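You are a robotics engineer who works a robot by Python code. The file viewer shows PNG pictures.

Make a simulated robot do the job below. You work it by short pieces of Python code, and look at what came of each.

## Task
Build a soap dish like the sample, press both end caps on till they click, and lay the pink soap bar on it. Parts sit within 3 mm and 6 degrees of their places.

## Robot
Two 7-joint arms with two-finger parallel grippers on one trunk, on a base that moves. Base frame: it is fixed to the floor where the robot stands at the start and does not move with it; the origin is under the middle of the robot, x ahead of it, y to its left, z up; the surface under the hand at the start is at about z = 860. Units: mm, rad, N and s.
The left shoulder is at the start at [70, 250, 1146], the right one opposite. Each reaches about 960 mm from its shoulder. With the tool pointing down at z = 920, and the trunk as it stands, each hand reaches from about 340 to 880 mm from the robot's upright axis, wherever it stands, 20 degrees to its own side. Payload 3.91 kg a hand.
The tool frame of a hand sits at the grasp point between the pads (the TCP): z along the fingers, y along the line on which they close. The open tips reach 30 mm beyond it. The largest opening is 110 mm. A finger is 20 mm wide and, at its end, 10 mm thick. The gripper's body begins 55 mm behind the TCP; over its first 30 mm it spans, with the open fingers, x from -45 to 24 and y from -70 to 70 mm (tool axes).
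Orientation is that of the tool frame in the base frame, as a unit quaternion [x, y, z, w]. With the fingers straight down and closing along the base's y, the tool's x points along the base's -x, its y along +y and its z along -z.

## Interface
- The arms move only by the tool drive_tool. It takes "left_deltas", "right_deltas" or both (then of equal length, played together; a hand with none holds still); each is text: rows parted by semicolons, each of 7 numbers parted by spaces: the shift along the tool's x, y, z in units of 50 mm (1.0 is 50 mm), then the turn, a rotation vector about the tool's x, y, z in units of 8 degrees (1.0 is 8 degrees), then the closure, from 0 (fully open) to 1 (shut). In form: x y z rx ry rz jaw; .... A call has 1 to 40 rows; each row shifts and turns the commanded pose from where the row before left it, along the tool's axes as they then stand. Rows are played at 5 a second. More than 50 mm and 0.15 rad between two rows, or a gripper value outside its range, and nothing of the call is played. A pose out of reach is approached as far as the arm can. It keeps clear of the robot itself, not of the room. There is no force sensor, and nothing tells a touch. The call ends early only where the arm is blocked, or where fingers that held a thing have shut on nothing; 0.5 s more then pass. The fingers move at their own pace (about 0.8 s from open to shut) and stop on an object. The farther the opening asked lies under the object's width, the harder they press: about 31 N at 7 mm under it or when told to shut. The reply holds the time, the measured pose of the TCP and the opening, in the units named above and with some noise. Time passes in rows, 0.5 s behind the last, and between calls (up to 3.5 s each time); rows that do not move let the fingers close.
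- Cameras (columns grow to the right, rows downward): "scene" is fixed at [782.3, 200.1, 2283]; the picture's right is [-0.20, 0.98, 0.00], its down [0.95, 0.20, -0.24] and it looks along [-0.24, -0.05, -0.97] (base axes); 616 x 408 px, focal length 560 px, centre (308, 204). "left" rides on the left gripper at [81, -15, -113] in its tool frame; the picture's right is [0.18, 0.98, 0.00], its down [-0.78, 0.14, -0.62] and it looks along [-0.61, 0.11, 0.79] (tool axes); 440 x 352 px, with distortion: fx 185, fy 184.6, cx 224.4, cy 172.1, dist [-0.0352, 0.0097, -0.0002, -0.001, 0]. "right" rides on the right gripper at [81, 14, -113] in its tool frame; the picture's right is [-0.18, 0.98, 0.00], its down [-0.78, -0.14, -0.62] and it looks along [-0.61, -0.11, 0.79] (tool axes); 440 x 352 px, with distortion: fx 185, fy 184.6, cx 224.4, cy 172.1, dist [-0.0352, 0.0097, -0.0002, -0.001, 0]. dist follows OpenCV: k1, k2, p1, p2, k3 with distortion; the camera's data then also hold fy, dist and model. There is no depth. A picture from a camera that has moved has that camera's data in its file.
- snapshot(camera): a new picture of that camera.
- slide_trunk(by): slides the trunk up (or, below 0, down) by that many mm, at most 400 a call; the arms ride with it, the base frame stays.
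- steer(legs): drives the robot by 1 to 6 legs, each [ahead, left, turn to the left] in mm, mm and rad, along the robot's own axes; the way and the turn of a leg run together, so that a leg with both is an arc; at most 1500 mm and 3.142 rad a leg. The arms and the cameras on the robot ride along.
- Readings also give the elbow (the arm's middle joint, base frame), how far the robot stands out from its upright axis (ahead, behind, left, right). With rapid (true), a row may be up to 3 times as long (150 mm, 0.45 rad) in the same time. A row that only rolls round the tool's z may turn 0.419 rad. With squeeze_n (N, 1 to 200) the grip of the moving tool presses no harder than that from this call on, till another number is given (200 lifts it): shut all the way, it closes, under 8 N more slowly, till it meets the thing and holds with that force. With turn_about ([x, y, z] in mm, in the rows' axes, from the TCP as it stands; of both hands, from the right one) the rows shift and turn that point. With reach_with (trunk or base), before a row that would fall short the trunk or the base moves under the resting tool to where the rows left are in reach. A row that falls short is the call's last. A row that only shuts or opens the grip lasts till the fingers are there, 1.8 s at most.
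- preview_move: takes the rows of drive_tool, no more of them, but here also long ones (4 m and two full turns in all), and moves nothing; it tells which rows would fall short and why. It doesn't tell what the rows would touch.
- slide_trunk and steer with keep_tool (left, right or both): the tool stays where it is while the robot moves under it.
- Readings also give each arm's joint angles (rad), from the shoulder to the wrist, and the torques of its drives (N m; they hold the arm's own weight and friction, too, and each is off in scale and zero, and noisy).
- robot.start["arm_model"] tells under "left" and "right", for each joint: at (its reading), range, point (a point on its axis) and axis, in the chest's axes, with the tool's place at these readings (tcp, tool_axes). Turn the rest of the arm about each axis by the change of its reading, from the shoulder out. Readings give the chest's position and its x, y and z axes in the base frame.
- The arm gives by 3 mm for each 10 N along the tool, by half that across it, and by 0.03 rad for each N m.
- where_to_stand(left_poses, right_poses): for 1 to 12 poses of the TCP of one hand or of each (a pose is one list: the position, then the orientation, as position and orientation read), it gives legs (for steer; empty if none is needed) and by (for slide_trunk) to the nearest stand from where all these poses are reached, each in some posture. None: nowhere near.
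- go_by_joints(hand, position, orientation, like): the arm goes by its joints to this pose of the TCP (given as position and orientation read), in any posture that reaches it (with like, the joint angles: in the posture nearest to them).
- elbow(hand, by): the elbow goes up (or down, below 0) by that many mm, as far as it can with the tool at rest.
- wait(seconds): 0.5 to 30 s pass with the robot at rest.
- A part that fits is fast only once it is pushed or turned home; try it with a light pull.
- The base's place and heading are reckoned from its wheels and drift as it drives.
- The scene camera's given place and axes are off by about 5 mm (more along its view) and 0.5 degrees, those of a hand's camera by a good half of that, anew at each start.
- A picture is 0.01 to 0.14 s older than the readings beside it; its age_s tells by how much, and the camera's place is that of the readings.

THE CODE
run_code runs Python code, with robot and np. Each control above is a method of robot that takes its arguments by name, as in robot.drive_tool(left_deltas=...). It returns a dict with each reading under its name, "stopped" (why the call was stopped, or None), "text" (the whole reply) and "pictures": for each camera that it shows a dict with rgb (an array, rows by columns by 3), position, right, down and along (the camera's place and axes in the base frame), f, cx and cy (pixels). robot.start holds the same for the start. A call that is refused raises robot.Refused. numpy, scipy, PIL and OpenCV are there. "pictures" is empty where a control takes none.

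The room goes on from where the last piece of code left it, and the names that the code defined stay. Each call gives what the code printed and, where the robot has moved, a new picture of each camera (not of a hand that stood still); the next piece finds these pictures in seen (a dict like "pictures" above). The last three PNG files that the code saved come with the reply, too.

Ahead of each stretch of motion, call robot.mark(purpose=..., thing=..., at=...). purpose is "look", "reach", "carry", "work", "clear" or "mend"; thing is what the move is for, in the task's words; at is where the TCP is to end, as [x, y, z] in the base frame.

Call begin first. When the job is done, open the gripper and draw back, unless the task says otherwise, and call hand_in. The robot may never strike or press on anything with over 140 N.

Request:
begin()

```text
The code runs in /workdir/runs/start0.
time_s: 0.0
left_position: [442.1, 386.2, 1175.1]
left_orientation: [0.0, 1.0, -0.001, 0.0]
left_gripper_width: 109.8
left_joint angles: [1.936, 1.246, -1.361, 2.004, 1.936, -2.012, 0.853]
left_joint torques: [14.11, -6.85, 6.97, -3.39, 0.03, -0.05, 0.1]
left_elbow: [204.3, 623.0, 1204.1]
right_position: [496.3, -68.9, 1181.1]
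right_orientation: [0.001, 1.0, -0.001, -0.001]
right_gripper_width: 110.1
right_joint angles: [1.855, 0.466, -1.307, 1.794, -1.223, 1.881, -1.724]
right_joint torques: [14.8, -2.85, 11.15, -3.77, 0.01, -0.39, -0.05]
right_elbow: [417.9, -413.7, 1257.0]
trunk travel left (down, up): [-581.0, 359.0]
robot x, y, heading: [0.6, 3.8, 0.0]
stands out: [541.0, 290.0, 701.0, 485.0]
chest position: [4.2, 1.4, 1146.1]
chest axes: [[1.0, 0.0, -0.0035], [0.0, 1.0, -0.0011], [0.0035, 0.0011, 1.0]]
at 0 s; pictures: scene, right, left
```

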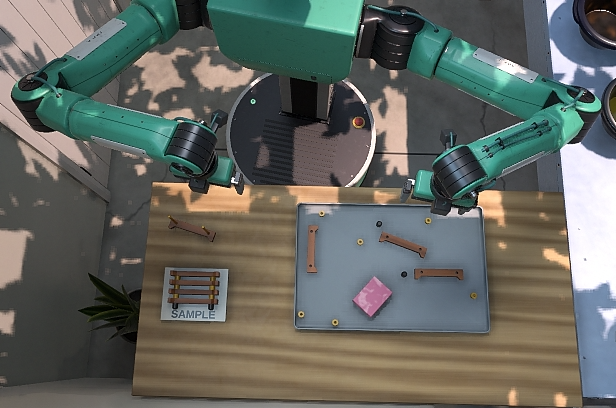

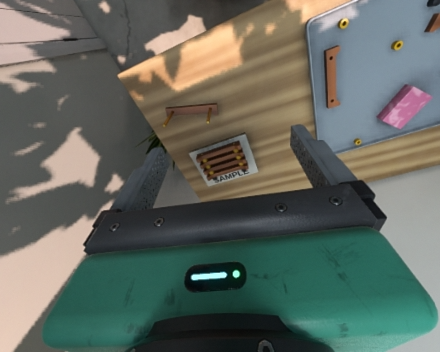

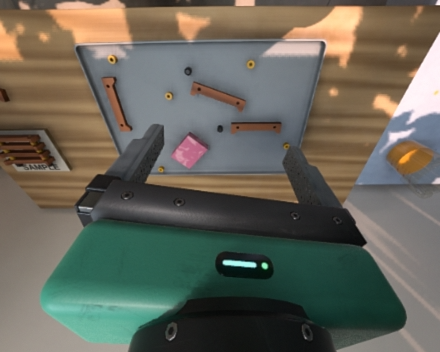

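```python
from PIL import Image
import cv2
print(robot.start.keys())
print(robot.start['arm_model'])
P=robot.start['pictures']
for k,v in P.items():
    print(k,{a:b for a,b in v.items() if a!='rgb'})
def crop(pic,box,s,name):
    im=Image.fromarray(np.asarray(pic['rgb']).astype(np.uint8)).crop(box)
    im=im.resize((im.width*s,im.height*s),Image.BICUBIC); im.save(name)
crop(P['scene'],(140,195,260,335),8,'a.png')
crop(P['scene'],(285,195,500,340),6,'b.png')
crop(P['right'],(150,85,280,200),8,'c.png')
```

```text
dict_keys(['stopped', 'text', 'time_s', 'left_position', 'left_orientation', 'left_gripper_width', 'left_joint angles', 'left_joint torques', 'left_elbow', 'right_position', 'right_orientation', 'right_gripper_width', 'right_joint angles', 'right_joint torques', 'right_elbow', 'trunk travel left (down, up)', 'robot x, y, heading', 'stands out', 'chest position', 'chest axes', 'pictures', 'arm_model'])
{'left': {'at': [1.93574, 1.24564, -1.36205, 2.00434, 1.93522, -2.01167, 0.85399], 'range': [[-1.15192, 2.96706], [-0.40143, 2.56563], [-2.56563, 2.56563], [0.03491, 2.51327], [-2.86234, 2.86234], [-2.00713, 2.00713], [-3.00197, 3.00197]], 'point': [[66.0, 173.1, 0.8], [66.0, 248.7, 0.8], [101.8, 362.4, 14.8], [201.1, 621.4, 57.8], [283.2, 555.2, 115.2], [432.1, 383.6, 223.2], [432.4, 383.6, 168.2]], 'axis': [[0.0, -1.0, -0.0011], [-0.3601, -0.0011, 0.9329], [-0.298, -0.9475, -0.1161], [0.5355, -0.0653, -0.842], [-0.5919, 0.6822, -0.4293], [-0.7537, -0.6572, -0.0051], [-0.0057, -0.0012, 1.0]], 'slides': [False, False, False, False, False, False, False], 'tcp': [433.2, 383.8, 33.2], 'tool_axes': [[-1.0, -0.0002, -0.0057], [-0.0002, 1.0, 0.0012], [0.0057, 0.0012, -1.0]]}, 'right': {'at': [1.85511, 0.46635, -1.30725, 1.79455, -1.22295, 1.88216, -1.72421], 'range': [[-1.15192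, 2.96706], [-0.40143, 2.56563], [-2.56563, 2.56563], [0.03491, 2.51327], [-2.86234, 2.86234], [-2.00713, 2.00713], [-3.00197, 3.00197]], 'point': [[66.0, -175.7, 0.4], [66.0, -251.3, 0.3], [168.8, -305.3, 30.6], [415.5, -414.1, 108.9], [450.7, -307.7, 152.1], [486.9, -71.1, 229.7], [487.2, -71.0, 174.7]], 'axis': [[0.0, -1.0, -0.0011], [0.2838, 0.0011, -0.9589], [0.8565, -0.45, 0.253], [-0.3863, -0.2337, 0.8923], [0.1437, 0.9403, 0.3085], [-0.9882, 0.1529, -0.0057], [0.006, 0.0013, -1.0]], 'slides': [False, False, False, False, False, False, False], 'tcp': [488.0, -70.8, 39.7], 'tool_axes': [[-1.0, 0.0002, -0.006], [0.0002, 1.0, 0.0013], [0.006, 0.0013, -1.0]]}}
scene {'position': array([ 782.3,  200.1, 2283. ]), 'right': array([-0.2039,  0.979 ,  0.    ]), 'down': array([ 0.9492,  0.1977, -0.245 ]), 'along': array([-0.2398, -0.0499, -0.9695]), 'f': 560.5, 'cx': 308.0, 'cy': 204.0, 'age_s': 0.077}
right {'position': array([ 416.2,  -54. , 1293.1]), 'right': array([ 1.769e-01,  9.843e-01, -4.000e-04]), 'down': array([ 0.7761, -0.1392,  0.6151]), 'along': array([ 0.6053, -0.1092, -0.7885]), 'f': 185.0, 'cx': 224.4, 'cy': 172.1, 'fy': 184.6, 'dist': array([-0.0352,  0.0097, -0.0002, -0.001 ,  0.    ]), 'model': 'radial', 'age_s': 0.046}
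left {'position': array([ 360.4,  372.2, 1287.6]), 'right': array([-1.779e-01,  9.841e-01, -4.000e-04]), 'down': array([0.7765, 0.1407, 0.6142]), 'along': array([ 0.6045,  0.109 , -0.7892]), 'f': 185.0, 'cx': 224.4, 'cy': 172.1, 'fy': 184.6, 'dist': array([-0.0352,  0.0097, -0.0002, -0.001 ,  0.    ]), 'model': 'radial', 'age_s': 0.034}
at 0 s; pictures: a.png, b.png, c.png
```

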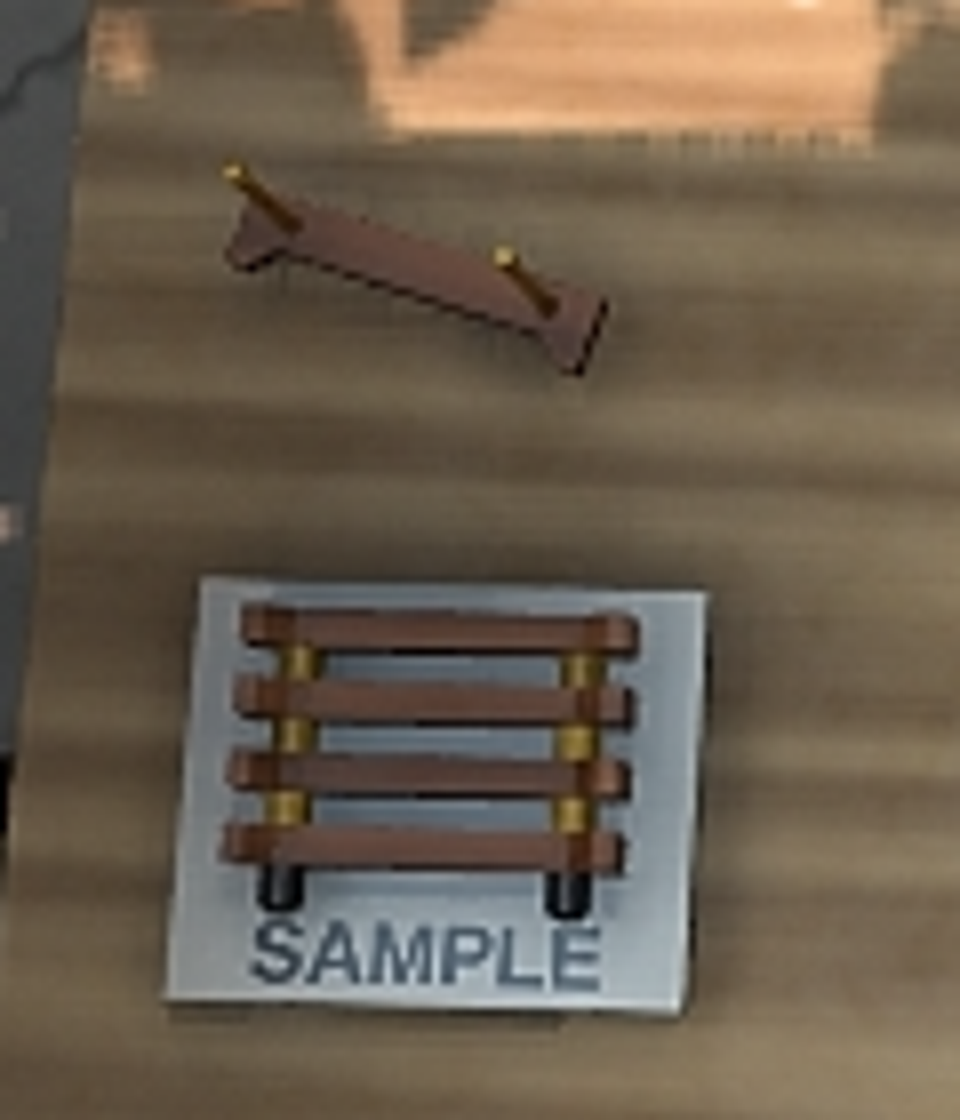

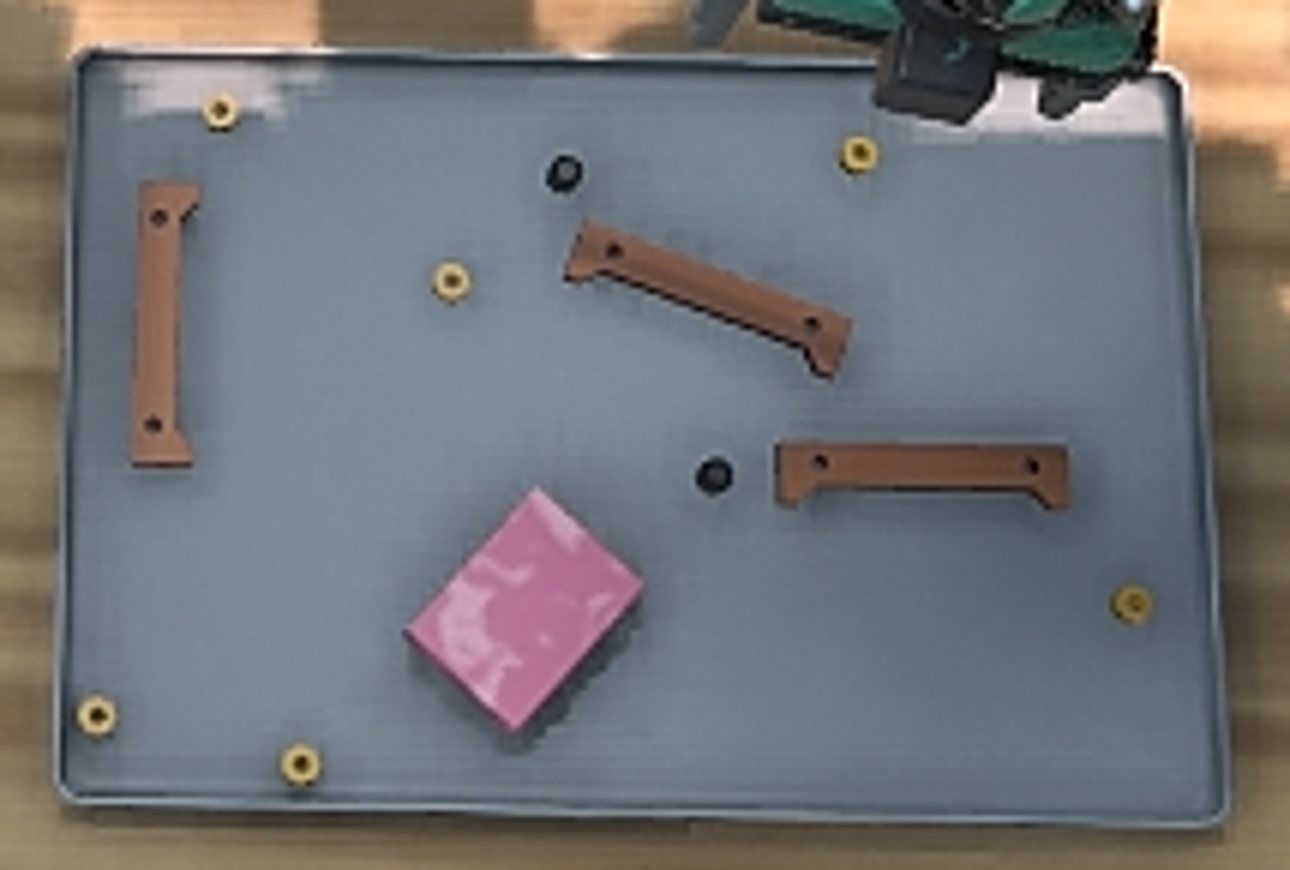

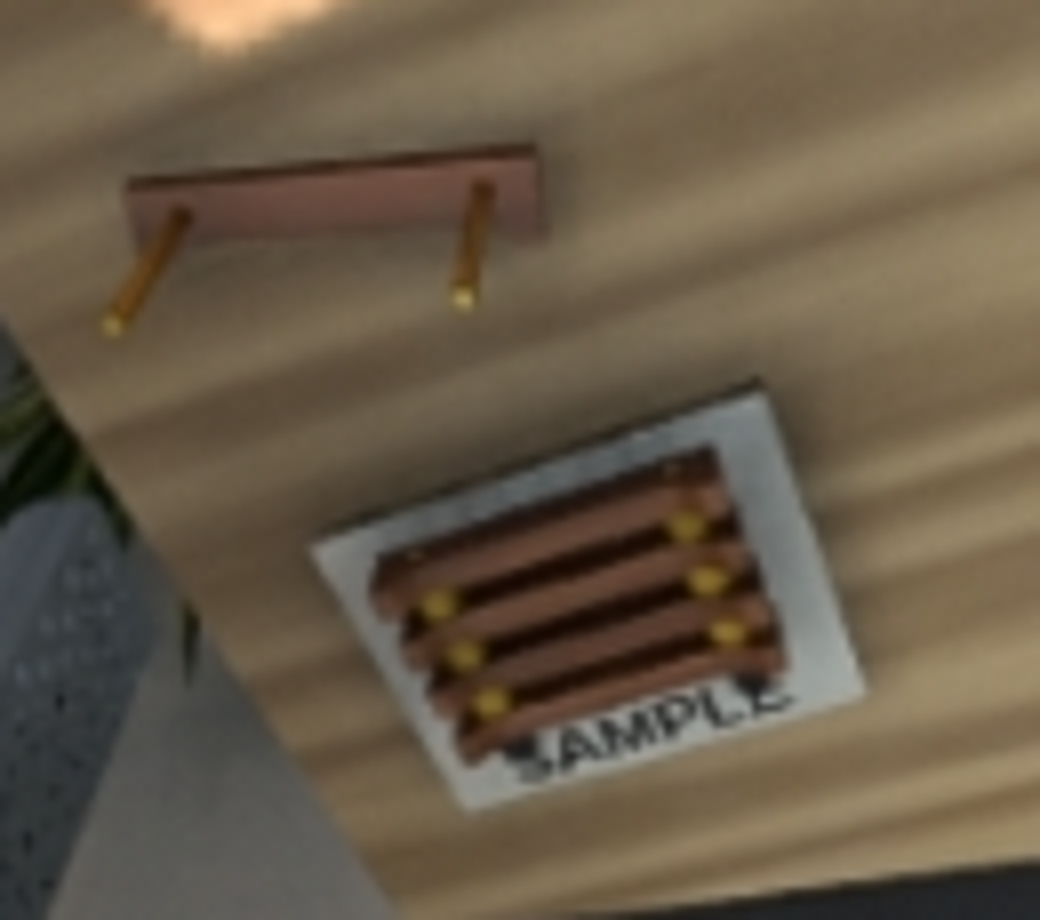

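```python
from scipy.spatial.transform import Rotation as Rot
def snap(cam,n=1):
    ims=[];ps=[]
    for i in range(n):
        r=robot.snapshot(camera=cam); p=r['pictures'][cam]; ims.append(np.asarray(p['rgb']).astype(float)); ps.append(p)
    q=dict(ps[-1]); q['rgb']=np.mean(ims,0)
    for k in ['position','right','down','along']:
        q[k]=np.mean([p[k] for p in ps],0)
    q['all']=ims
    return q,r
S0,r=snap('scene',6)
print(r['text'])
R0,r=snap('right',6)
L0,r=snap('left',6)
print(r.keys(), r.get('time_s'))
def ray(p,uv):
    uv=np.atleast_2d(np.array(uv,float))
    if 'dist' in p:
        K=np.array([[p['f'],0,p['cx']],[0,p['fy'],p['cy']],[0,0,1]])
        n=cv2.undistortPoints(uv.reshape(-1,1,2),K,np.array(p['dist'])).reshape(-1,2)
    else:
        n=(uv-[p['cx'],p['cy']])/p['f']
    d=n[:,:1]*p['right']+n[:,1:]*p['down']+p['along']
    return d/np.linalg.norm(d,axis=1,keepdims=True)
def onz(p,uv,z):
    d=ray(p,uv); t=(z-p['position'][2])/d[:,2]
    return np.squeeze(p['position']+d*t[:,None])
def proj(p,X):
    X=np.atleast_2d(np.array(X,float))-p['position']
    x=X@p['right']/(X@p['along']); y=X@p['down']/(X@p['along'])
    if 'dist' in p:
        k1,k2,p1,p2,k3=p['dist']; r2=x*x+y*y; s=1+k1*r2+k2*r2**2+k3*r2**3
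        xd=x*s+2*p1*x*y+p2*(r2+2*x*x); yd=y*s+p1*(r2+2*y*y)+2*p2*x*y
        return np.squeeze(np.stack([xd*p['f']+p['cx'],yd*p['fy']+p['cy']],1))
    return np.squeeze(np.stack([x*p['f']+p['cx'],y*p['f']+p['cy']],1))
def tri(obs):
    A=np.zeros((3,3));b=np.zeros(3)
    for p,uv in obs:
        d=ray(p,uv)[0]; M=np.eye(3)-np.outer(d,d); A+=M; b+=M@p['position']
    X=np.linalg.solve(A,b)
    return X,[np.round(proj(p,X)-uv,2) for p,uv in obs]
np.set_printoptions(precision=2,suppress=True,linewidth=150)
def c2(box,s,uv): return (np.array(uv)+0.5)/s-0.5+np.array(box[:2])
A=lambda uv:c2((140,195),8,uv); B=lambda uv:c2((285,195),6,uv); C=lambda uv:c2((150,85),8,uv)
print('rod tops',tri([(S0,A((232,172))),(R0,C((113,324)))]),tri([(S0,A((503,258))),(R0,C((463,297)))]))
print('rod feet',tri([(S0,A((296,226))),(R0,C((183,215)))]),tri([(S0,A((550,308))),(R0,C((483,188)))]))
for n,uv in dict(sp1=(220,110),sp2=(451,281),sp3=(859,153),sp4=(1133,603),sp5=(97,715),sp6=(301,764),cap1=(565,172),cap2=(714,475),s1a=(159,217),s1b=(153,425),s2a=(614,250),s2b=(812,324),s3a=(820,461),s3b=(1032,466),so1=(535,487),so2=(645,583),so3=(515,733),so4=(405,633)).items():
    print(n,onz(S0,B(uv),875))
for n,uv in dict(t1=(75,50),t2=(1185,70),t3=(1230,825),t4=(55,800)).items():
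    print(n,onz(S0,B(uv),870))
for uv in [(153,182),(565,192),(580,400),(131,395)]: print(onz(S0,uv,860))
for uv in [(243,622),(637,635),(222,840),(625,853),(282,908),(567,917)]: print(onz(S0,A(uv),885))
crop(S0,(155,258,235,330),12,'a.png')
crop(L0,(70,35,330,185),5,'b.png')
crop(R0,(185,130,265,195),12,'c.png')
```

```text
taken
dict_keys(['stopped', 'text', 'taken', 'pictures']) None
rod tops (array([ 548.39, -202.33,  934.67]), [array([-0.87, -0.41]), array([ 1.17, -0.11])]) (array([ 557.94, -113.41,  932.22]), [array([-0.59, -0.05]), array([ 0.66, -0.26])])
rod feet (array([ 548.07, -201.17,  856.09]), [array([-1.08, -0.41]), array([ 1.24, -0.18])]) (array([ 557.5 , -113.22,  850.82]), [array([-0.61, -0.02]), array([ 0.6 , -0.27])])
sp1 [450.3  165.95 875.  ]
sp2 [503.43 276.78 875.  ]
sp3 [413.01 437.91 875.  ]
sp4 [579.01 578.36 875.  ]
sp5 [711.31 167.09 875.  ]
sp6 [713.57 253.07 875.  ]
cap1 [446.92 315.95 875.  ]
cap2 [562.01 399.55 875.  ]
s1a [501.59 149.76 875.  ]
s1b [589.33 165.34 875.  ]
s2a [476.12 342.27 875.  ]
s2b [490.43 429.75 875.  ]
s3a [547.16 442.09 875.  ]
s3b [531.13 529.37 875.  ]
so1 [582.24 327.06 875.  ]
so2 [612.16 378.8  875.  ]
so3 [683.39 336.77 875.  ]
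so4 [652.68 285.   875.  ]
t1 [435.75  98.98 870.  ]
t2 [346.5  571.31 870.  ]
t3 [659.74 630.61 870.  ]
t4 [748.12 157.2  870.  ]
[ 455.16 -286.73  860.  ]
[260.45 782.66 860.  ]
[773.1  866.74 860.  ]
[ 982.37 -194.09  860.  ]
[ 678.94 -173.34  885.  ]
[657.81 -52.02 885.  ]
[ 745.27 -161.99  885.  ]
[723.78 -39.39 885.  ]
[ 761.47 -138.49  885.  ]
[746.27 -52.12 885.  ]
at 0 s; pictures: a.png, b.png, c.png
```

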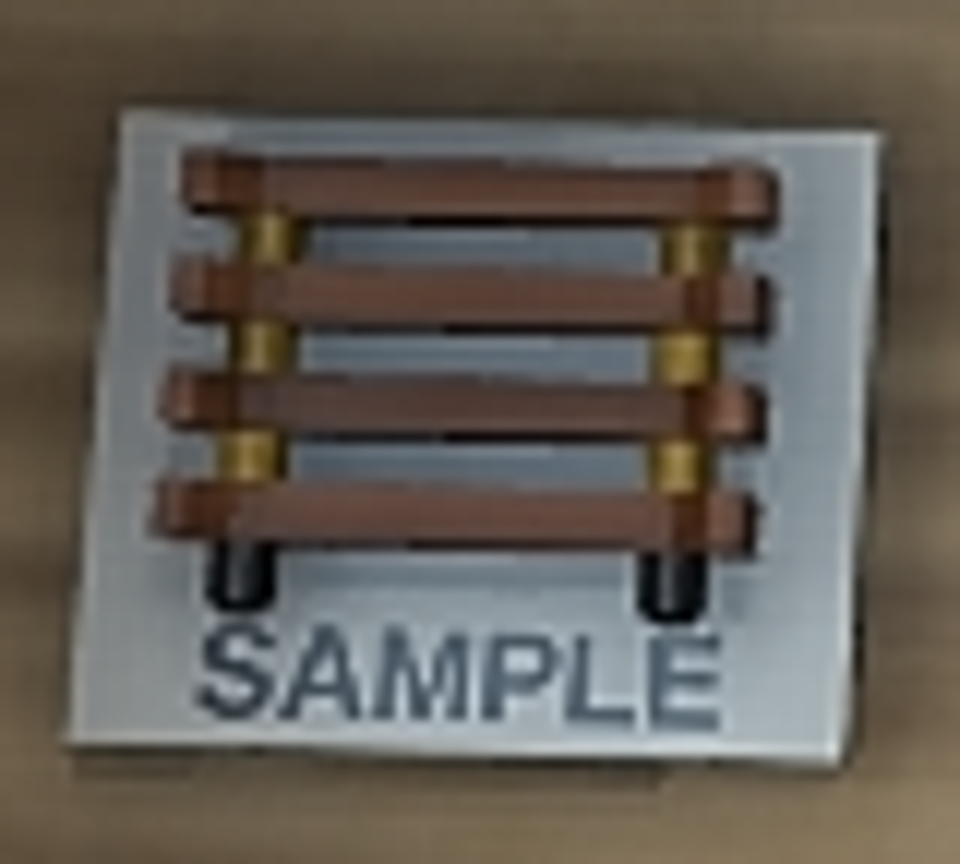

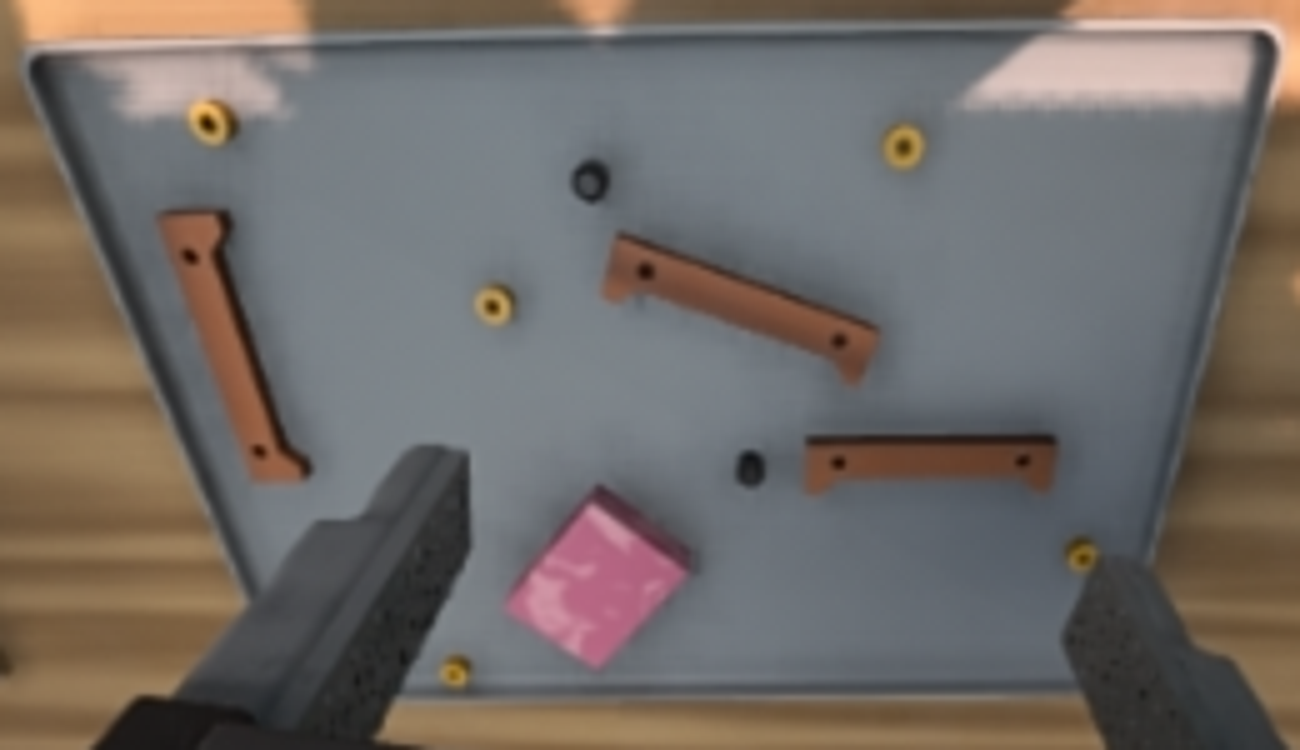

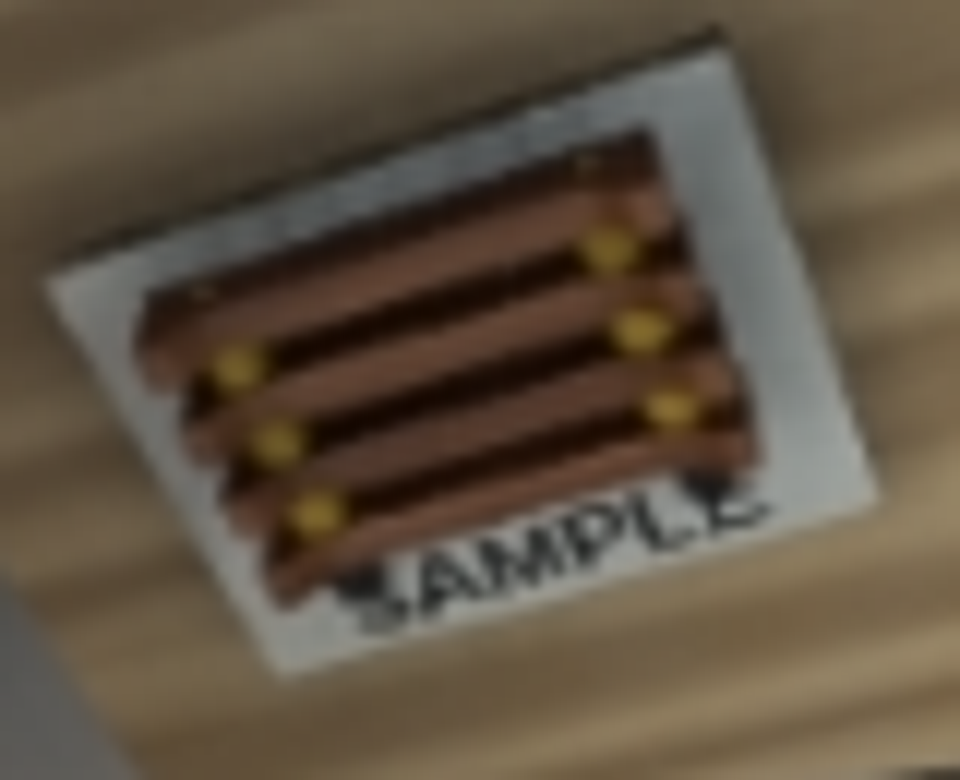

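```python
from scipy.spatial.transform import Slerp
R0m=Rot.from_matrix(np.diag([-1.,1,-1]))
def down(psi): return Rot.from_euler('z',psi,degrees=True)*R0m
def aim(az,dip):
    az=np.radians(az);dip=np.radians(dip)
    z=np.array([np.cos(az)*np.cos(dip),np.sin(az)*np.cos(dip),-np.sin(dip)])
    x=np.array([np.cos(az)*np.sin(dip),np.sin(az)*np.sin(dip),np.cos(dip)])
    return Rot.from_matrix(np.stack([x,np.cross(z,x),z],1))
ST=robot.start
CMD={h:[np.array(ST[h+'_position'],float),Rot.from_quat(ST[h+'_orientation']),0.0] for h in ['left','right']}
def jaw(w): return float(np.clip(1-w/110.,0,1))
def curve(pts,rad):
    pts=[np.array(p,float) for p in pts]; out=[pts[0]]; idx=[0]
    if np.isscalar(rad): rad=[rad]*len(pts)
    for i in range(1,len(pts)-1):
        a,b,c=pts[i-1],pts[i],pts[i+1]; la=np.linalg.norm(b-a); lc=np.linalg.norm(c-b)
        ra=min(rad[i-1],la*(0.75 if i==1 else 0.5)); rc=min(rad[i-1],lc*(0.75 if i==len(pts)-2 else 0.5))
        s=b+(a-b)/max(la,1e-9)*ra; e=b+(c-b)/max(lc,1e-9)*rc
        out+=list(np.linspace(out[-1],s,40)[1:])
        t=np.linspace(0,1,41)[1:,None]; idx.append(len(out)+19)
        out+=list((1-t)**2*s+2*t*(1-t)*b+t**2*e)
    out+=list(np.linspace(out[-1],pts[-1],40)[1:]); idx.append(len(out)-1)
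    return np.array(out),idx
def plan(h,pts,R1=None,j1=None,v=220,acc=450,rad=50,rspan=(0,1),jspan=(0,0.6),n=None,start=None):
    p0,Rs,j0=start or CMD[h]
    if R1 is None:R1=Rs
    if j1 is None:j1=j0
    c,idx=curve([p0]+list(pts),rad)
    s=np.r_[0,np.cumsum(np.linalg.norm(np.diff(c,axis=0),axis=1)+1e-9)]; L=s[-1]
    rv=(R1*Rs.inv()).as_rotvec()
    ta=min(v/acc,np.sqrt(L/acc)); T=L/(acc*ta)+ta
    N=n or max(1,int(np.ceil(T*5)))
    while True:
        t=np.linspace(0,T,N+1); vv=acc*ta
        u=np.where(t<ta,0.5*acc*t*t,np.where(t>T-ta,L-0.5*acc*(T-t)**2,0.5*acc*ta*ta+vv*(t-ta)))/L
        t0,t1=np.interp(rspan,u,t); w=np.clip((t-t0)/max(t1-t0,1e-9),0,1); w=0.6*w+0.4*(3*w*w-2*w**3)
        if np.max(np.diff(w))*np.linalg.norm(rv)<0.145 and np.max(np.diff(u))*L<49: break
        N+=1
    jj=j0+(j1-j0)*np.clip((t/T-jspan[0])/max(jspan[1]-jspan[0],1e-9),0,1)
    return [(np.array([np.interp(u[i]*L,s,c[:,k]) for k in range(3)]),Rot.from_rotvec(rv*w[i])*Rs,jj[i]) for i in range(1,N+1)]
def rows(h,poses,start=None):
    p,R,j=start or CMD[h]; out=[]
    for p1,R1,j1 in poses:
        d=R.inv().apply(p1-p)/50; r=np.degrees((R.inv()*R1).as_rotvec())/8
        out.append(' '.join('%.5f'%x for x in [*d,*r,j1])); p,R=p1,R1
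    return ';'.join(out)
def preview(**k):
    return robot.preview_move(**{h+'_deltas':rows(h,ps) for h,ps in k.items()})['text']
LOG=[]
def drive(**k):
    global ST
    n=max(len(ps) for ps in k.values())
    k={h:ps+[ps[-1]]*(n-len(ps)) for h,ps in k.items()}
    r=robot.drive_tool(**{h+'_deltas':rows(h,ps) for h,ps in k.items()},**EXTRA); EXTRA.clear()
    ST=r; LOG.append(r)
    for h,ps in k.items():
        CMD[h]=list(ps[-1])
        e=np.array(r[h+'_position'])-CMD[h][0]; er=np.degrees((Rot.from_quat(r[h+'_orientation'])*CMD[h][1].inv()).as_rotvec())
        print(h,'rows',n,'t',r['time_s'],'pos',r[h+'_position'],'err',e,'rot err',er,'w',r[h+'_gripper_width'])
    if r['stopped']: print('STOPPED',r['stopped'],r['text'])
    return r
EXTRA={}
Lc=lambda uv:c2((70,35),5,uv)
scene_px=dict(sp1=(220,110),sp2=(451,281),sp3=(859,153),sp4=(1133,603),sp6=(301,764),cap1=(565,172),cap2=(714,475),s1a=(159,217),s1b=(153,425),s2a=(614,250),s2b=(812,324),s3a=(820,461),s3b=(1032,466),so1=(535,487),so2=(645,583),so3=(515,733),so4=(405,633))
left_px=dict(sp1=(208,123),sp2=(492,306),sp3=(903,147),sp4=(1082,557),sp6=(454,675),cap1=(589,184),cap2=(750,474),s1a=(190,257),s1b=(259,451),s2a=(646,271),s2b=(839,341),s3a=(838,462),s3b=(1022,460),so1=(591,498),so2=(688,573),so3=(598,669),so4=(505,607))
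for n in scene_px: print(n,*tri([(S0,B(scene_px[n])),(L0,Lc(left_px[n]))]))
poses=[[548,-202,900,*down(-96).as_quat()],[548,-202,1010,*down(-96).as_quat()],[711,167,890,*down(-79).as_quat()],[713,253,890,*down(11).as_quat()],[579,578,890,*down(-79).as_quat()],[413,438,890,*down(-79).as_quat()],[450,166,890,*down(11).as_quat()]]
print(robot.where_to_stand(left_poses=[[float(x) for x in p] for p in poses])['text'])
for az in [0,15,30,45]:
    a=np.radians(az); tcp=np.array([553-72*np.cos(a),-158-72*np.sin(a),912])
    ps=plan('right',[tcp+[-30*np.cos(a),-30*np.sin(a),110],tcp],aim(az,10),rspan=(0,0.85))
    print(az,len(ps),preview(right=ps))
```

```text
sp1 [445.71 163.21 868.32] [array([-0.72, -1.28]), array([1.77, 1.83])]
sp2 [498.86 273.69 862.95] [array([-1.25, -1.08]), array([1.74, 1.25])]
sp3 [406.07 438.6  848.99] [array([-1.36, -0.29]), array([1.67, 0.55])]
sp4 [576.32 582.62 851.44] [array([-0.81,  0.15]), array([0.81, 0.04])]
sp6 [711.7  250.31 861.95] [array([-1.16, -0.73]), array([1.15, 0.5 ])]
cap1 [442.21 313.16 863.85] [array([-1.24, -1.02]), array([1.77, 1.41])]
cap2 [558.97 398.8  857.96] [array([-1.17, -0.36]), array([1.2 , 0.44])]
s1a [498.07 147.11 869.84] [array([-0.72, -1.09]), array([1.53, 1.31])]
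s1b [585.91 162.02 866.81] [array([-0.99, -1.1 ]), array([1.53, 0.99])]
s2a [471.91 339.58 862.69] [array([-1.37, -0.85]), array([1.73, 1.09])]
s2b [486.7  428.79 857.87] [array([-1.4 , -0.33]), array([1.55, 0.5 ])]
s3a [544.38 441.18 858.48] [array([-1.42, -0.27]), array([1.44, 0.4 ])]
s3b [528.01 531.59 853.54] [array([-1.09,  0.09]), array([1.14, 0.1 ])]
so1 [580.39 323.62 870.54] [array([-1.39, -0.75]), array([1.52, 0.73])]
so2 [611.58 375.51 874.59] [array([-1.26, -0.45]), array([1.24, 0.46])]
so3 [682.59 333.56 874.23] [array([-1.23, -0.54]), array([1.15, 0.44])]
so4 [651.3  281.86 872.77] [array([-1.18, -0.7 ]), array([1.23, 0.56])]
legs: [[0.0, 0.0, -0.262]]
by: 0.0
0 35 right hand would fall short: row 16, 17, 18, 19, 20, 21, 22, 23, 24 (row 16: joint 4 at its end (1 is at the shoulder); short by 8.0 mm and 0.105 rad; another posture of the arm reaches the last pose; with reach_with the robot looks for a place from which the rows are in reach)
15 32 right hand would fall short: row 17, 18, 19, 20, 21, 23 (row 17: joint 4 at its end (1 is at the shoulder); short by 13.0 mm and 0.14 rad; another posture of the arm reaches the last pose; with reach_with the robot looks for a place from which the rows are in reach)
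30 30 every row is in reach
45 28 every row is in reach
at 0 s; pictures: scene
```

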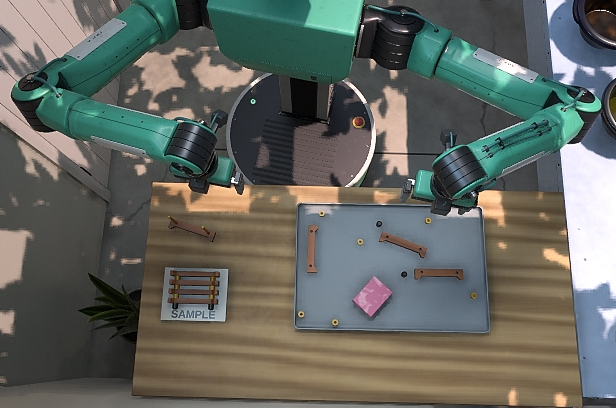

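```python
def prev_long(h,seq):
    ps=[(np.array(p,float),R,0.) for p,R in seq]
    return robot.preview_move(**{h+'_deltas':rows(h,ps)})['text']
for p in [(548,-202,1010),(548,-202,900),(558,-113,1010),(558,-113,900),(540,-50,1010),(540,-50,900)]:
    print(p,prev_long('left',[((500,273,1000),down(-60)),(p,down(-96))]))
for p,psi in [((711,167,890),-79),((713,253,890),11),((579,580,890),-79),((410,438,890),-79),((447,164,890),11),((540,155,890),10)]:
    print(p,prev_long('left',[((500,273,1000),down(-60)),(p,down(psi))]))
    print('   R',prev_long('right',[(p,down(psi if psi>0 else psi+180))]))
AM=robot.start['arm_model']
def fk(h,q,st=None):
    st=st or ST; m=AM[h]; R=np.eye(3); t=np.zeros(3); pts=[]
    for i in range(7):
        p=np.array(m['point'][i]); a=np.array(m['axis'][i]); a=a/np.linalg.norm(a)
        pts.append(R@p+t)
        Ri=Rot.from_rotvec(a*(q[i]-m['at'][i])).as_matrix()
        t=R@(p-Ri@p)+t; R=R@Ri
    Cc=np.array(st['chest axes']).T; c=np.array(st['chest position'])
    return Cc@(R@np.array(m['tcp'])+t)+c, Rot.from_matrix(Cc@R@np.array(m['tool_axes']).T), np.array(pts)@Cc.T+c
print(fk('left',ST['left_joint angles']))
```

```text
(548, -202, 1010) left hand would fall short: row 2 (row 2: the arm would meet the other arm; short by 246.0 mm and 0.332 rad; the last pose is in reach with the trunk moved by 100.0 mm; with reach_with the robot looks for a place from which the rows are in reach)
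(548, -202, 900) left hand would fall short: row 2 (row 2: the arm would meet the other arm; short by 242.0 mm and 0.297 rad; another posture of the arm reaches the last pose; with reach_with the robot looks for a place from which the rows are in reach)
(558, -113, 1010) left hand would fall short: row 2 (row 2: the arm would meet the other arm; short by 149.0 mm and 0.244 rad; the last pose is in reach with the trunk moved by 50.0 mm; with reach_with the robot looks for a place from which the rows are in reach)
(558, -113, 900) every row is in reach
(540, -50, 1010) left hand would fall short: row 2 (row 2: the arm would meet the other arm; short by 90.0 mm and 0.175 rad; the last pose is in reach with the trunk moved by 100.0 mm; with reach_with the robot looks for a place from which the rows are in reach)
(540, -50, 900) every row is in reach
(711, 167, 890) every row is in reach
   R right hand would fall short: row 1 (row 1: joint 7 at its end (1 is at the shoulder); short by 171.0 mm and 0.698 rad; another posture of the arm reaches the last pose; with reach_with the robot looks for a place from which the rows are in reach)
(713, 253, 890) every row is in reach
   R right hand would fall short: row 1 (row 1: joint 2 at its end (1 is at the shoulder); short by 76.0 mm and 0.035 rad; no clear posture reaches the last pose from here; it does with the base 200.0 mm ahead and 0.0 to the left; with reach_with the robot looks for a place from which the rows are in reach)
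(579, 580, 890) every row is in reach
   R right hand would fall short: row 1 (row 1: joint 2 at its end (1 is at the shoulder); short by 331.0 mm and 0.803 rad; no clear posture reaches the last pose from here; it does with the base 0.0 mm ahead and 450.0 to the left; with reach_with the robot looks for a place from which the rows are in reach)
(410, 438, 890) every row is in reach
   R right hand would fall short: row 1 (row 1: the arm would meet the other arm; short by 194.0 mm and 0.576 rad; no clear posture reaches the last pose from here; it does with the base 0.0 mm ahead and 200.0 to the left; with reach_with the robot looks for a place from which the rows are in reach)
(447, 164, 890) every row is in reach
   R every row is in reach
(540, 155, 890) every row is in reach
   R every row is in reach
(array([ 437.37,  385.35, 1177.8 ]), Rotation.from_matrix(array([[-1.,  0.,  0.],
                            [ 0.,  1., -0.],
                            [-0., -0., -1.]])), array([[  70.2 ,  174.5 , 1146.48],
       [  70.2 ,  250.1 , 1146.4 ],
       [ 106.01,  363.83, 1160.14],
       [ 205.35,  622.92, 1202.52],
       [ 287.61,  556.86, 1259.85],
       [ 436.85,  385.52, 1367.8 ],
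       [ 436.98,  385.41, 1312.8 ]]))
at 0 s; pictures: scene
```

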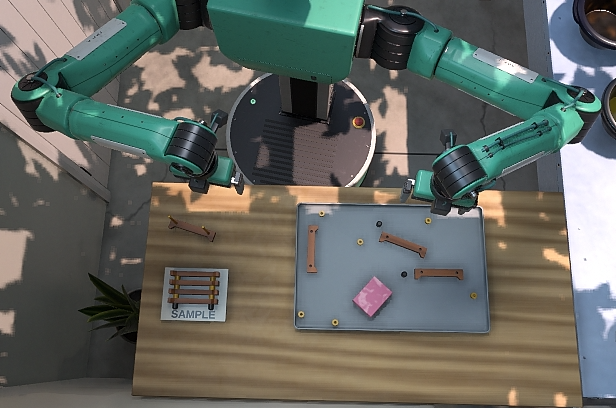

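```python
from scipy.optimize import least_squares
def ik(h,p,R,q0,st=None):
    rg=np.array(AM[h]['range']); mid=rg.mean(1); hw=(rg[:,1]-rg[:,0])/2
    def f(q):
        pp,RR,_=fk(h,q,st)
        return np.r_[pp-p,200*(RR*R.inv()).as_rotvec(),2*((q-mid)/hw)**5]
    s=least_squares(f,np.clip(q0,rg[:,0]+.01,rg[:,1]-.01),bounds=(rg[:,0],rg[:,1]))
    return s.x,np.linalg.norm(s.fun[:6]),np.minimum(s.x-rg[:,0],rg[:,1]-s.x).min(),fk(h,s.x,st)[2][3]
for hd in [0,-0.2,-0.3,-0.4]:
    Rz=Rot.from_euler('z',hd).as_matrix()
    st={'chest axes':Rz.T,'chest position':[4,1,1146]}
    print('heading',hd)
    for p,psi in [((548,-202,1020),-96),((548,-202,900),-96),((579,580,890),-79),((579,580,1000),-79),((410,438,990),-79),((711,167,890),-79)]:
        print('  ',p,*[np.round(x,2) for x in ik('left',np.array(p),down(psi),[1.3,0.5,-1,1.5,1.5,-1.5,0],st)])
    for az in [0,20]:
        a=np.radians(az); tcp=np.array([553-72*np.cos(a),-158-72*np.sin(a),912])
        print('  R',az,*[np.round(x,2) for x in ik('right',tcp,aim(az,10),[1,0.8,-1,2.2,0,1,1],st)])
```

```text
heading 0
   (548, -202, 1020) [ 1.78 -0.19 -1.68  1.19  1.82 -1.51 -0.32] 0.02 0.21 [ 450.73  155.18 1227.48]
   (548, -202, 900) [ 1.53 -0.19 -1.68  1.19  1.57 -1.46 -0.29] 0.02 0.21 [ 458.86  155.57 1129.26]
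   (579, 580, 890) [ 1.46  1.25 -1.6   1.42  1.56 -1.43 -1.21] 0.0 0.57 [ 214.47  622.9  1131.07]
   (579, 580, 1000) [ 1.82  1.25 -1.79  1.43  1.65 -1.6  -1.21] 0.01 0.41 [ 211.11  623.16 1178.69]
   (410, 438, 990) [ 1.62  1.53 -1.52  2.19  1.63 -1.65 -0.72] 0.01 0.33 [ 106.49  648.53 1150.04]
   (711, 167, 890) [ 1.55  0.46 -1.72  1.24  1.6  -1.42 -0.6 ] 0.0 0.59 [ 436.85  409.97 1136.03]
  R 0 [ 1.86  0.17 -2.57  2.4  -2.86  1.92  2.65] 32.55 0.0 [ 454.66 -305.8  1243.29]
  R 20 [ 0.57  1.08 -1.24  2.41 -0.53 -0.92 -1.64] 0.02 0.1 [ 186.11 -594.51  977.54]
heading -0.2
   (548, -202, 1020) [ 1.83  0.07 -1.75  1.41  1.85 -1.46 -0.18] 0.0 0.47 [ 500.24  163.76 1245.58]
   (548, -202, 900) [ 1.58  0.07 -1.74  1.41  1.61 -1.41 -0.15] 0.0 0.48 [ 512.46  161.98 1149.84]
   (579, 580, 890) [-0.25  1.72 -0.1   1.54  1.74 -1.23 -1.23] 0.0 0.78 [ 229.83  612.58 1199.77]
   (579, 580, 1000) [-0.04  1.89 -0.21  1.55  1.91 -1.34 -1.27] 0.0 0.67 [ 217.39  600.08 1268.51]
   (410, 438, 990) [ 0.71  2.03 -0.85  2.28  1.78 -1.29 -0.82] 0.01 0.23 [  96.48  609.33 1278.37]
   (711, 167, 890) [ 1.54  0.78 -1.71  1.46  1.57 -1.42 -0.5 ] 0.0 0.59 [ 462.42  435.9  1136.82]
  R 0 [ 0.53  0.57 -1.21  2.29 -0.56 -1.3  -1.94] 0.01 0.22 [ 159.23 -490.31  851.48]
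  R 20 [ 0.8   0.86 -1.4   2.29 -0.42 -0.85 -1.73] 0.01 0.22 [ 155.9  -583.63  956.93]
heading -0.3
   (548, -202, 1020) [ 1.84  0.21 -1.77  1.51  1.85 -1.45 -0.12] 0.0 0.56 [ 524.05  165.72 1249.18]
   (548, -202, 900) [ 1.59  0.21 -1.75  1.51  1.61 -1.39 -0.08] 0.0 0.61 [ 536.99  162.84 1153.98]
   (579, 580, 890) [ 0.55  1.78 -0.94  1.58  1.76 -1.2  -1.25] 0.0 0.79 [ 233.09  603.47 1210.85]
   (579, 580, 1000) [ 0.41  1.93 -0.68  1.58  1.9  -1.33 -1.29] 0.0 0.64 [ 217.45  592.25 1270.36]
   (410, 438, 990) [ 1.02  2.13 -1.14  2.31  1.75 -1.35 -0.86] 0.01 0.2 [  86.02  599.86 1258.48]
   (711, 167, 890) [ 1.53  0.95 -1.69  1.56  1.55 -1.42 -0.47] 0.0 0.59 [ 471.53  444.29 1135.6 ]
  R 0 [ 0.65  0.5  -1.31  2.23 -0.51 -1.28 -1.91] 0.01 0.28 [ 153.46 -490.77  862.21]
  R 20 [ 0.87  0.76 -1.46  2.23 -0.37 -0.81 -1.76] 0.01 0.28 [ 140.57 -576.35  952.34]
heading -0.4
   (548, -202, 1020) [ 1.85  0.34 -1.78  1.61  1.83 -1.45 -0.06] 0.0 0.56 [ 546.83  166.43 1249.71]
   (548, -202, 900) [ 1.6   0.34 -1.76  1.61  1.59 -1.39 -0.02] 0.0 0.61 [ 559.85  162.63 1155.  ]
   (579, 580, 890) [ 0.89  1.9  -1.32  1.6   1.78 -1.17 -1.29] 0.0 0.67 [ 236.01  591.09 1219.85]
   (579, 580, 1000) [ 0.74  2.01 -1.02  1.61  1.89 -1.34 -1.32] 0.0 0.56 [ 216.65  582.27 1267.62]
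   (410, 438, 990) [ 1.24  2.27 -1.32  2.33  1.72 -1.43 -0.91] 0.02 0.19 [  74.12  586.16 1230.52]
   (711, 167, 890) [ 1.51  1.11 -1.66  1.64  1.53 -1.43 -0.44] 0.0 0.58 [ 477.75  449.92 1133.66]
  R 0 [ 0.74  0.42 -1.4   2.17 -0.47 -1.25 -1.88] 0.0 0.35 [ 144.22 -489.26  873.04]
  R 20 [ 0.93  0.65 -1.5   2.16 -0.33 -0.77 -1.78] 0.0 0.35 [ 124.93 -567.89  950.6 ]
at 0 s; pictures: none, as the robot has not moved
```

```python
CAMT={}
for h,Pc in (('left',L0),('right',R0)):
    Rt=Rot.from_quat(robot.start[h+'_orientation']); p=robot.start['pictures'][h]
    CAMT[h]=(Rt.inv().apply(p['position']-robot.start[h+'_position']),Rt.inv().apply(np.array([p['right'],p['down'],p['along']])))
    print(CAMT[h][0],np.round(CAMT[h][1],4).tolist())
def campose(h,p,R):
    q={k:v for k,v in (L0 if h=='left' else R0).items() if k not in('rgb','all')}
    q['position']=p+R.apply(CAMT[h][0]); q['right'],q['down'],q['along']=R.apply(CAMT[h][1]); return q
OBS=np.array([466,-208,912.])
ps=plan('right',[[490,-200,1040],OBS],aim(30,10),rspan=(0,0.95),rad=90)
print(len(ps),preview(right=ps))
for i,(p,R,j) in enumerate(ps):
    c=campose('right',p,R)
    print(i,p,c['position'],np.round(proj(c,[[548,-202,950],[558,-113,950],[553,-158,870],[710,-105,880]])).ravel())
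```

```text
[  81.7   -14.22 -112.47] [[0.1779, 0.9841, -0.0016], [-0.7765, 0.1395, -0.6145], [-0.6045, 0.1106, 0.789]]
[  80.35   14.52 -111.87] [[-0.1749, 0.9847, -0.0019], [-0.7751, -0.1389, -0.6164], [-0.6071, -0.1064, 0.7875]]
27 every row is in reach
0 [ 496.26  -69.68 1180.26] [ 418.45  -55.68 1293.98] [161. 135. 205. 129. 187. 118. 225. 168.]
1 [ 496.15  -72.01 1177.75] [ 420.91  -59.31 1293.33] [159. 144. 203. 134. 184. 124. 226. 172.]
2 [ 495.96  -75.9  1173.56] [ 423.51  -64.96 1291.09] [159. 153. 202. 139. 182. 132. 228. 175.]
3 [ 495.7   -81.35 1167.7 ] [ 426.16  -72.68 1287.16] [160. 164. 202. 145. 181. 140. 231. 179.]
4 [ 495.37  -88.36 1160.16] [ 428.77  -82.53 1281.46] [162. 174. 203. 151. 181. 149. 235. 183.]
5 [ 494.95  -96.92 1150.95] [ 431.24  -94.5  1273.89] [167. 184. 206. 156. 182. 157. 240. 185.]
6 [ 494.47 -107.02 1140.07] [ 433.44 -108.57 1264.39] [174. 194. 210. 160. 185. 165. 247. 187.]
7 [ 493.96 -117.69 1128.59] [ 435.33 -123.72 1253.92] [182. 201. 214. 162. 189. 171. 254. 187.]
8 [ 493.44 -128.36 1117.1 ] [ 436.82 -139.29 1243.02] [191. 208. 219. 163. 193. 177. 261. 185.]
9 [ 492.93 -139.03 1105.62] [ 437.82 -155.18 1231.65] [200. 212. 223. 162. 198. 181. 267. 181.]
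10 [ 492.3  -149.36 1093.83] [ 438.17 -170.9  1219.47] [211. 213. 227. 159. 203. 185. 273. 176.]
11 [ 491.44 -158.98 1081.47] [ 437.7  -185.97 1206.23] [221. 213. 230. 156. 208. 187. 277. 169.]
12 [ 490.35 -167.84 1068.57] [ 436.39 -200.16 1191.96] [231. 211. 232. 151. 214. 188. 281. 161.]
13 [ 489.02 -175.84 1055.15] [ 434.25 -213.26 1176.74] [241. 206. 233. 145. 218. 187. 282. 153.]
14 [ 487.44 -182.96 1041.27] [ 431.33 -225.09 1160.68] [249. 199. 232. 139. 223. 186. 283. 144.]
15 [ 485.63 -189.14 1026.97] [ 427.71 -235.51 1143.91] [256. 190. 231. 132. 227. 183. 281. 135.]
16 [ 483.59 -194.34 1012.31] [ 423.47 -244.4  1126.6 ] [262. 178. 227. 124. 230. 179. 278. 126.]
17 [ 481.33 -198.56  997.38] [ 418.74 -251.73 1108.9 ] [266. 165. 223. 116. 232. 175. 274. 117.]
18 [ 478.87 -201.82  982.23] [ 413.64 -257.5  1090.99] [268. 151. 217. 108. 233. 169. 269. 108.]
19 [ 476.23 -204.12  966.94] [ 408.3  -261.73 1073.  ] [268. 135. 211.  99. 234. 162. 263. 100.]
20 [ 473.57 -205.47  952.4 ] [ 402.98 -264.49 1055.92] [267. 118. 204.  91. 233. 155. 257.  92.]
21 [ 471.26 -206.25  940.06] [ 398.15 -266.22 1041.25] [263. 103. 196.  85. 232. 149. 250.  86.]
22 [ 469.37 -206.88  929.96] [ 393.96 -267.44 1029.1 ] [257.  90. 188.  80. 230. 144. 243.  82.]
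23 [ 467.89 -207.37  922.1 ] [ 391.83 -268.05 1020.66] [255.  81. 184.  74. 228. 139. 241.  78.]
24 [ 466.84 -207.72  916.49] [ 390.77 -268.4  1015.05] [255.  73. 183.  68. 228. 135. 240.  75.]
25 [ 466.21 -207.93  913.12] [ 390.14 -268.61 1011.68] [255.  69. 182.  65. 227. 133. 240.  73.]
26 [ 466. -208.  912.] [ 389.93 -268.68 1010.56] [255.  68. 181.  63. 227. 132. 240.  72.]
at 0 s; pictures: scene
```

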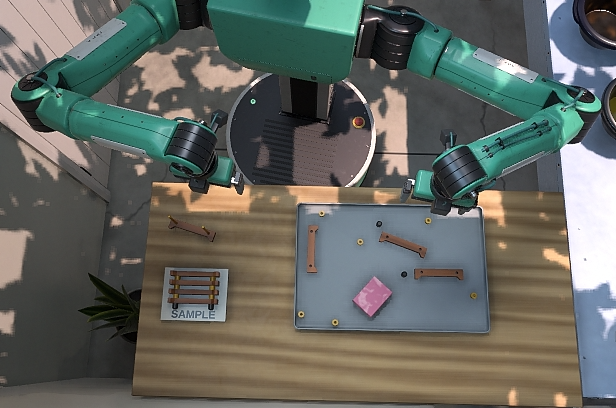

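```python
pp=[robot.snapshot(camera='right')['pictures']['right'] for i in range(5)]
print([p['position'] for p in pp],[np.round(p['along'],4).tolist() for p in pp])
mid=ps[16]
dm=[]
for p,R,j in ps:
    for s in (-1,1):
        t=p+R.apply([0,s*60,30]); dm.append(np.linalg.norm([t[0]-548,t[1]+202,max(0,t[2]-950)]))
print('min finger-rod',min(dm))
robot.mark(purpose='look',thing='rods of the soap dish',at=OBS.tolist())
r=drive(right=plan('right',[[491,-170,1068],mid[0]],mid[1],rad=60))
print(r['text'])
R1,_=snap('right',6)
crop(R1,(170,70,330,230),6,'a.png')
```

```text
[array([ 416.2,  -54. , 1293.1]), array([ 416.2,  -54. , 1293.1]), array([ 416.2,  -54. , 1293.1]), array([ 416.2,  -54. , 1293.1]), array([ 416.2,  -54. , 1293.1])] [[0.6053, -0.1092, -0.7885], [0.6053, -0.1092, -0.7885], [0.6053, -0.1092, -0.7885], [0.6053, -0.1092, -0.7885], [0.6053, -0.1092, -0.7885]]
min finger-rod 34.54339208100614
right rows 18 t 4.5 pos [483.2, -194.4, 1013.0] err [-0.39 -0.06  0.69] rot err [0.17 0.1  0.02] w 110.1
time_s: 4.5
left_position: [440.4, 384.7, 1174.0]
left_orientation: [0.0, 1.0, -0.001, 0.0]
left_gripper_width: 109.8
left_joint angles: [1.934, 1.244, -1.363, 2.002, 1.934, -2.011, 0.852]
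left_joint torques: [13.73, -7.55, 6.28, -2.77, 0.11, -0.01, 0.23]
left_elbow: [206.3, 622.2, 1201.3]
right_position: [483.2, -194.4, 1013.0]
right_orientation: [0.655, 0.497, 0.549, -0.149]
right_gripper_width: 110.1
right_joint angles: [1.084, 1.37, -1.274, 2.391, -2.059, 0.318, -0.075]
right_joint torques: [7.08, 6.58, 9.37, 1.15, -0.03, -1.39, -0.02]
right_elbow: [161.6, -637.3, 1105.4]
right joints allow a turn about the tool's z of: [3.491, -3.84]
trunk travel left (down, up): [-581.0, 359.0]
robot x, y, heading: [0.6, 3.8, 0.0]
stands out: [555.0, 290.0, 699.0, 712.0]
chest position: [2.7, -0.4, 1146.1]
chest axes: [[1.0, 0.0, -0.0026], [0.0, 1.0, -0.0001], [0.0026, 0.0001, 1.0]]
at 4 s; pictures: scene, right, a.png
```

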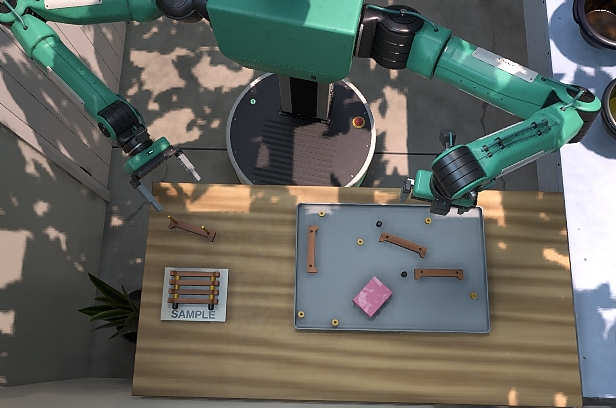

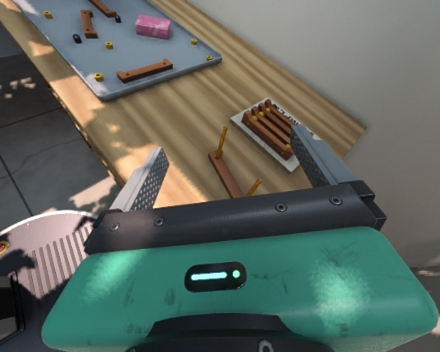

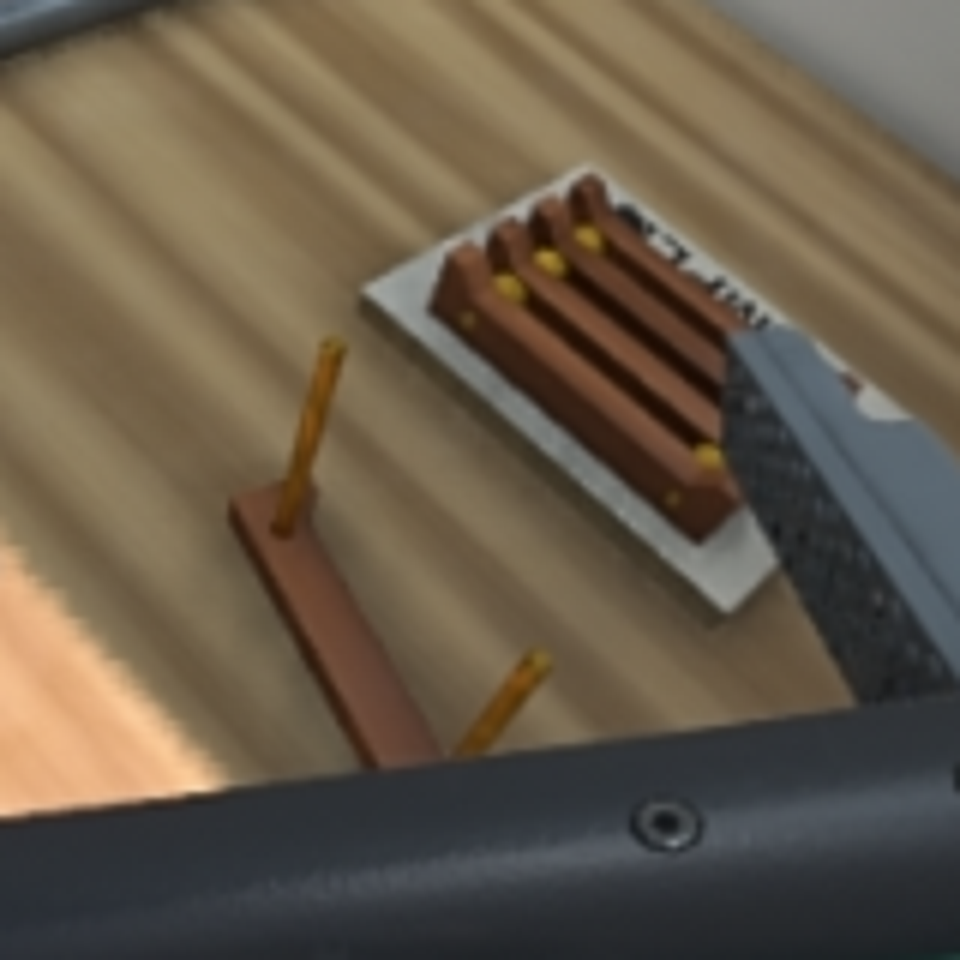

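```python
D=lambda uv:c2((170,70),6,uv)
print('near tip',tri([(R0,C((113,324))),(R1,D((538,661)))]))
print('far tip',tri([(R0,C((463,297))),(R1,D((333,346)))]))
print('far foot',tri([(R0,C((483,188))),(R1,D((282,530)))]))
print(np.std(R1['all'],0).mean())
r=drive(right=plan('right',[OBS+[-3,-2,2]],aim(30,10)))
print(r['text'])
R2,_=snap('right',6)
crop(R2,(160,35,300,175),7,'a.png')
```

```text
near tip (array([ 544.03, -199.58,  948.48]), [array([-0.11,  0.48]), array([-0.82,  0.21])])
far tip (array([ 552.93, -112.59,  947.77]), [array([-0.08,  0.41]), array([-0.58,  0.18])])
far foot (array([ 552.15, -112.15,  873.98]), [array([-0.08,  0.77]), array([-0.96,  0.31])])
3.362766127320427
right rows 6 t 6.5 pos [462.6, -209.3, 915.5] err [-0.4  0.7  1.5] rot err [ 0.17 -0.29  0.18] w 110.1
time_s: 6.5
left_position: [439.3, 386.2, 1174.9]
left_orientation: [0.0, 1.0, -0.001, 0.0]
left_gripper_width: 109.8
left_joint angles: [1.932, 1.244, -1.363, 2.0, 1.934, -2.011, 0.852]
left_joint torques: [13.24, -6.69, 6.79, -2.96, -0.05, 0.09, 0.07]
left_elbow: [206.0, 622.7, 1201.4]
right_position: [462.6, -209.3, 915.5]
right_orientation: [0.738, 0.199, 0.623, -0.168]
right_gripper_width: 110.1
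right_joint angles: [-0.251, 0.787, -0.213, 2.428, -2.866, 0.471, 0.41]
right_joint torques: [2.37, 11.03, 5.89, 6.77, -0.07, -1.25, 0.03]
right_elbow: [16.4, -530.0, 865.0]
right joints allow a turn about the tool's z of: [3.142, -3.316]
trunk travel left (down, up): [-581.0, 359.0]
robot x, y, heading: [0.6, 3.8, 0.0]
stands out: [523.0, 290.0, 700.0, 614.0]
chest position: [3.1, 1.1, 1146.3]
chest axes: [[1.0, 0.0, -0.0019], [0.0, 1.0, -0.0008], [0.0019, 0.0008, 1.0]]
at 6 s; pictures: scene, right, a.png
```

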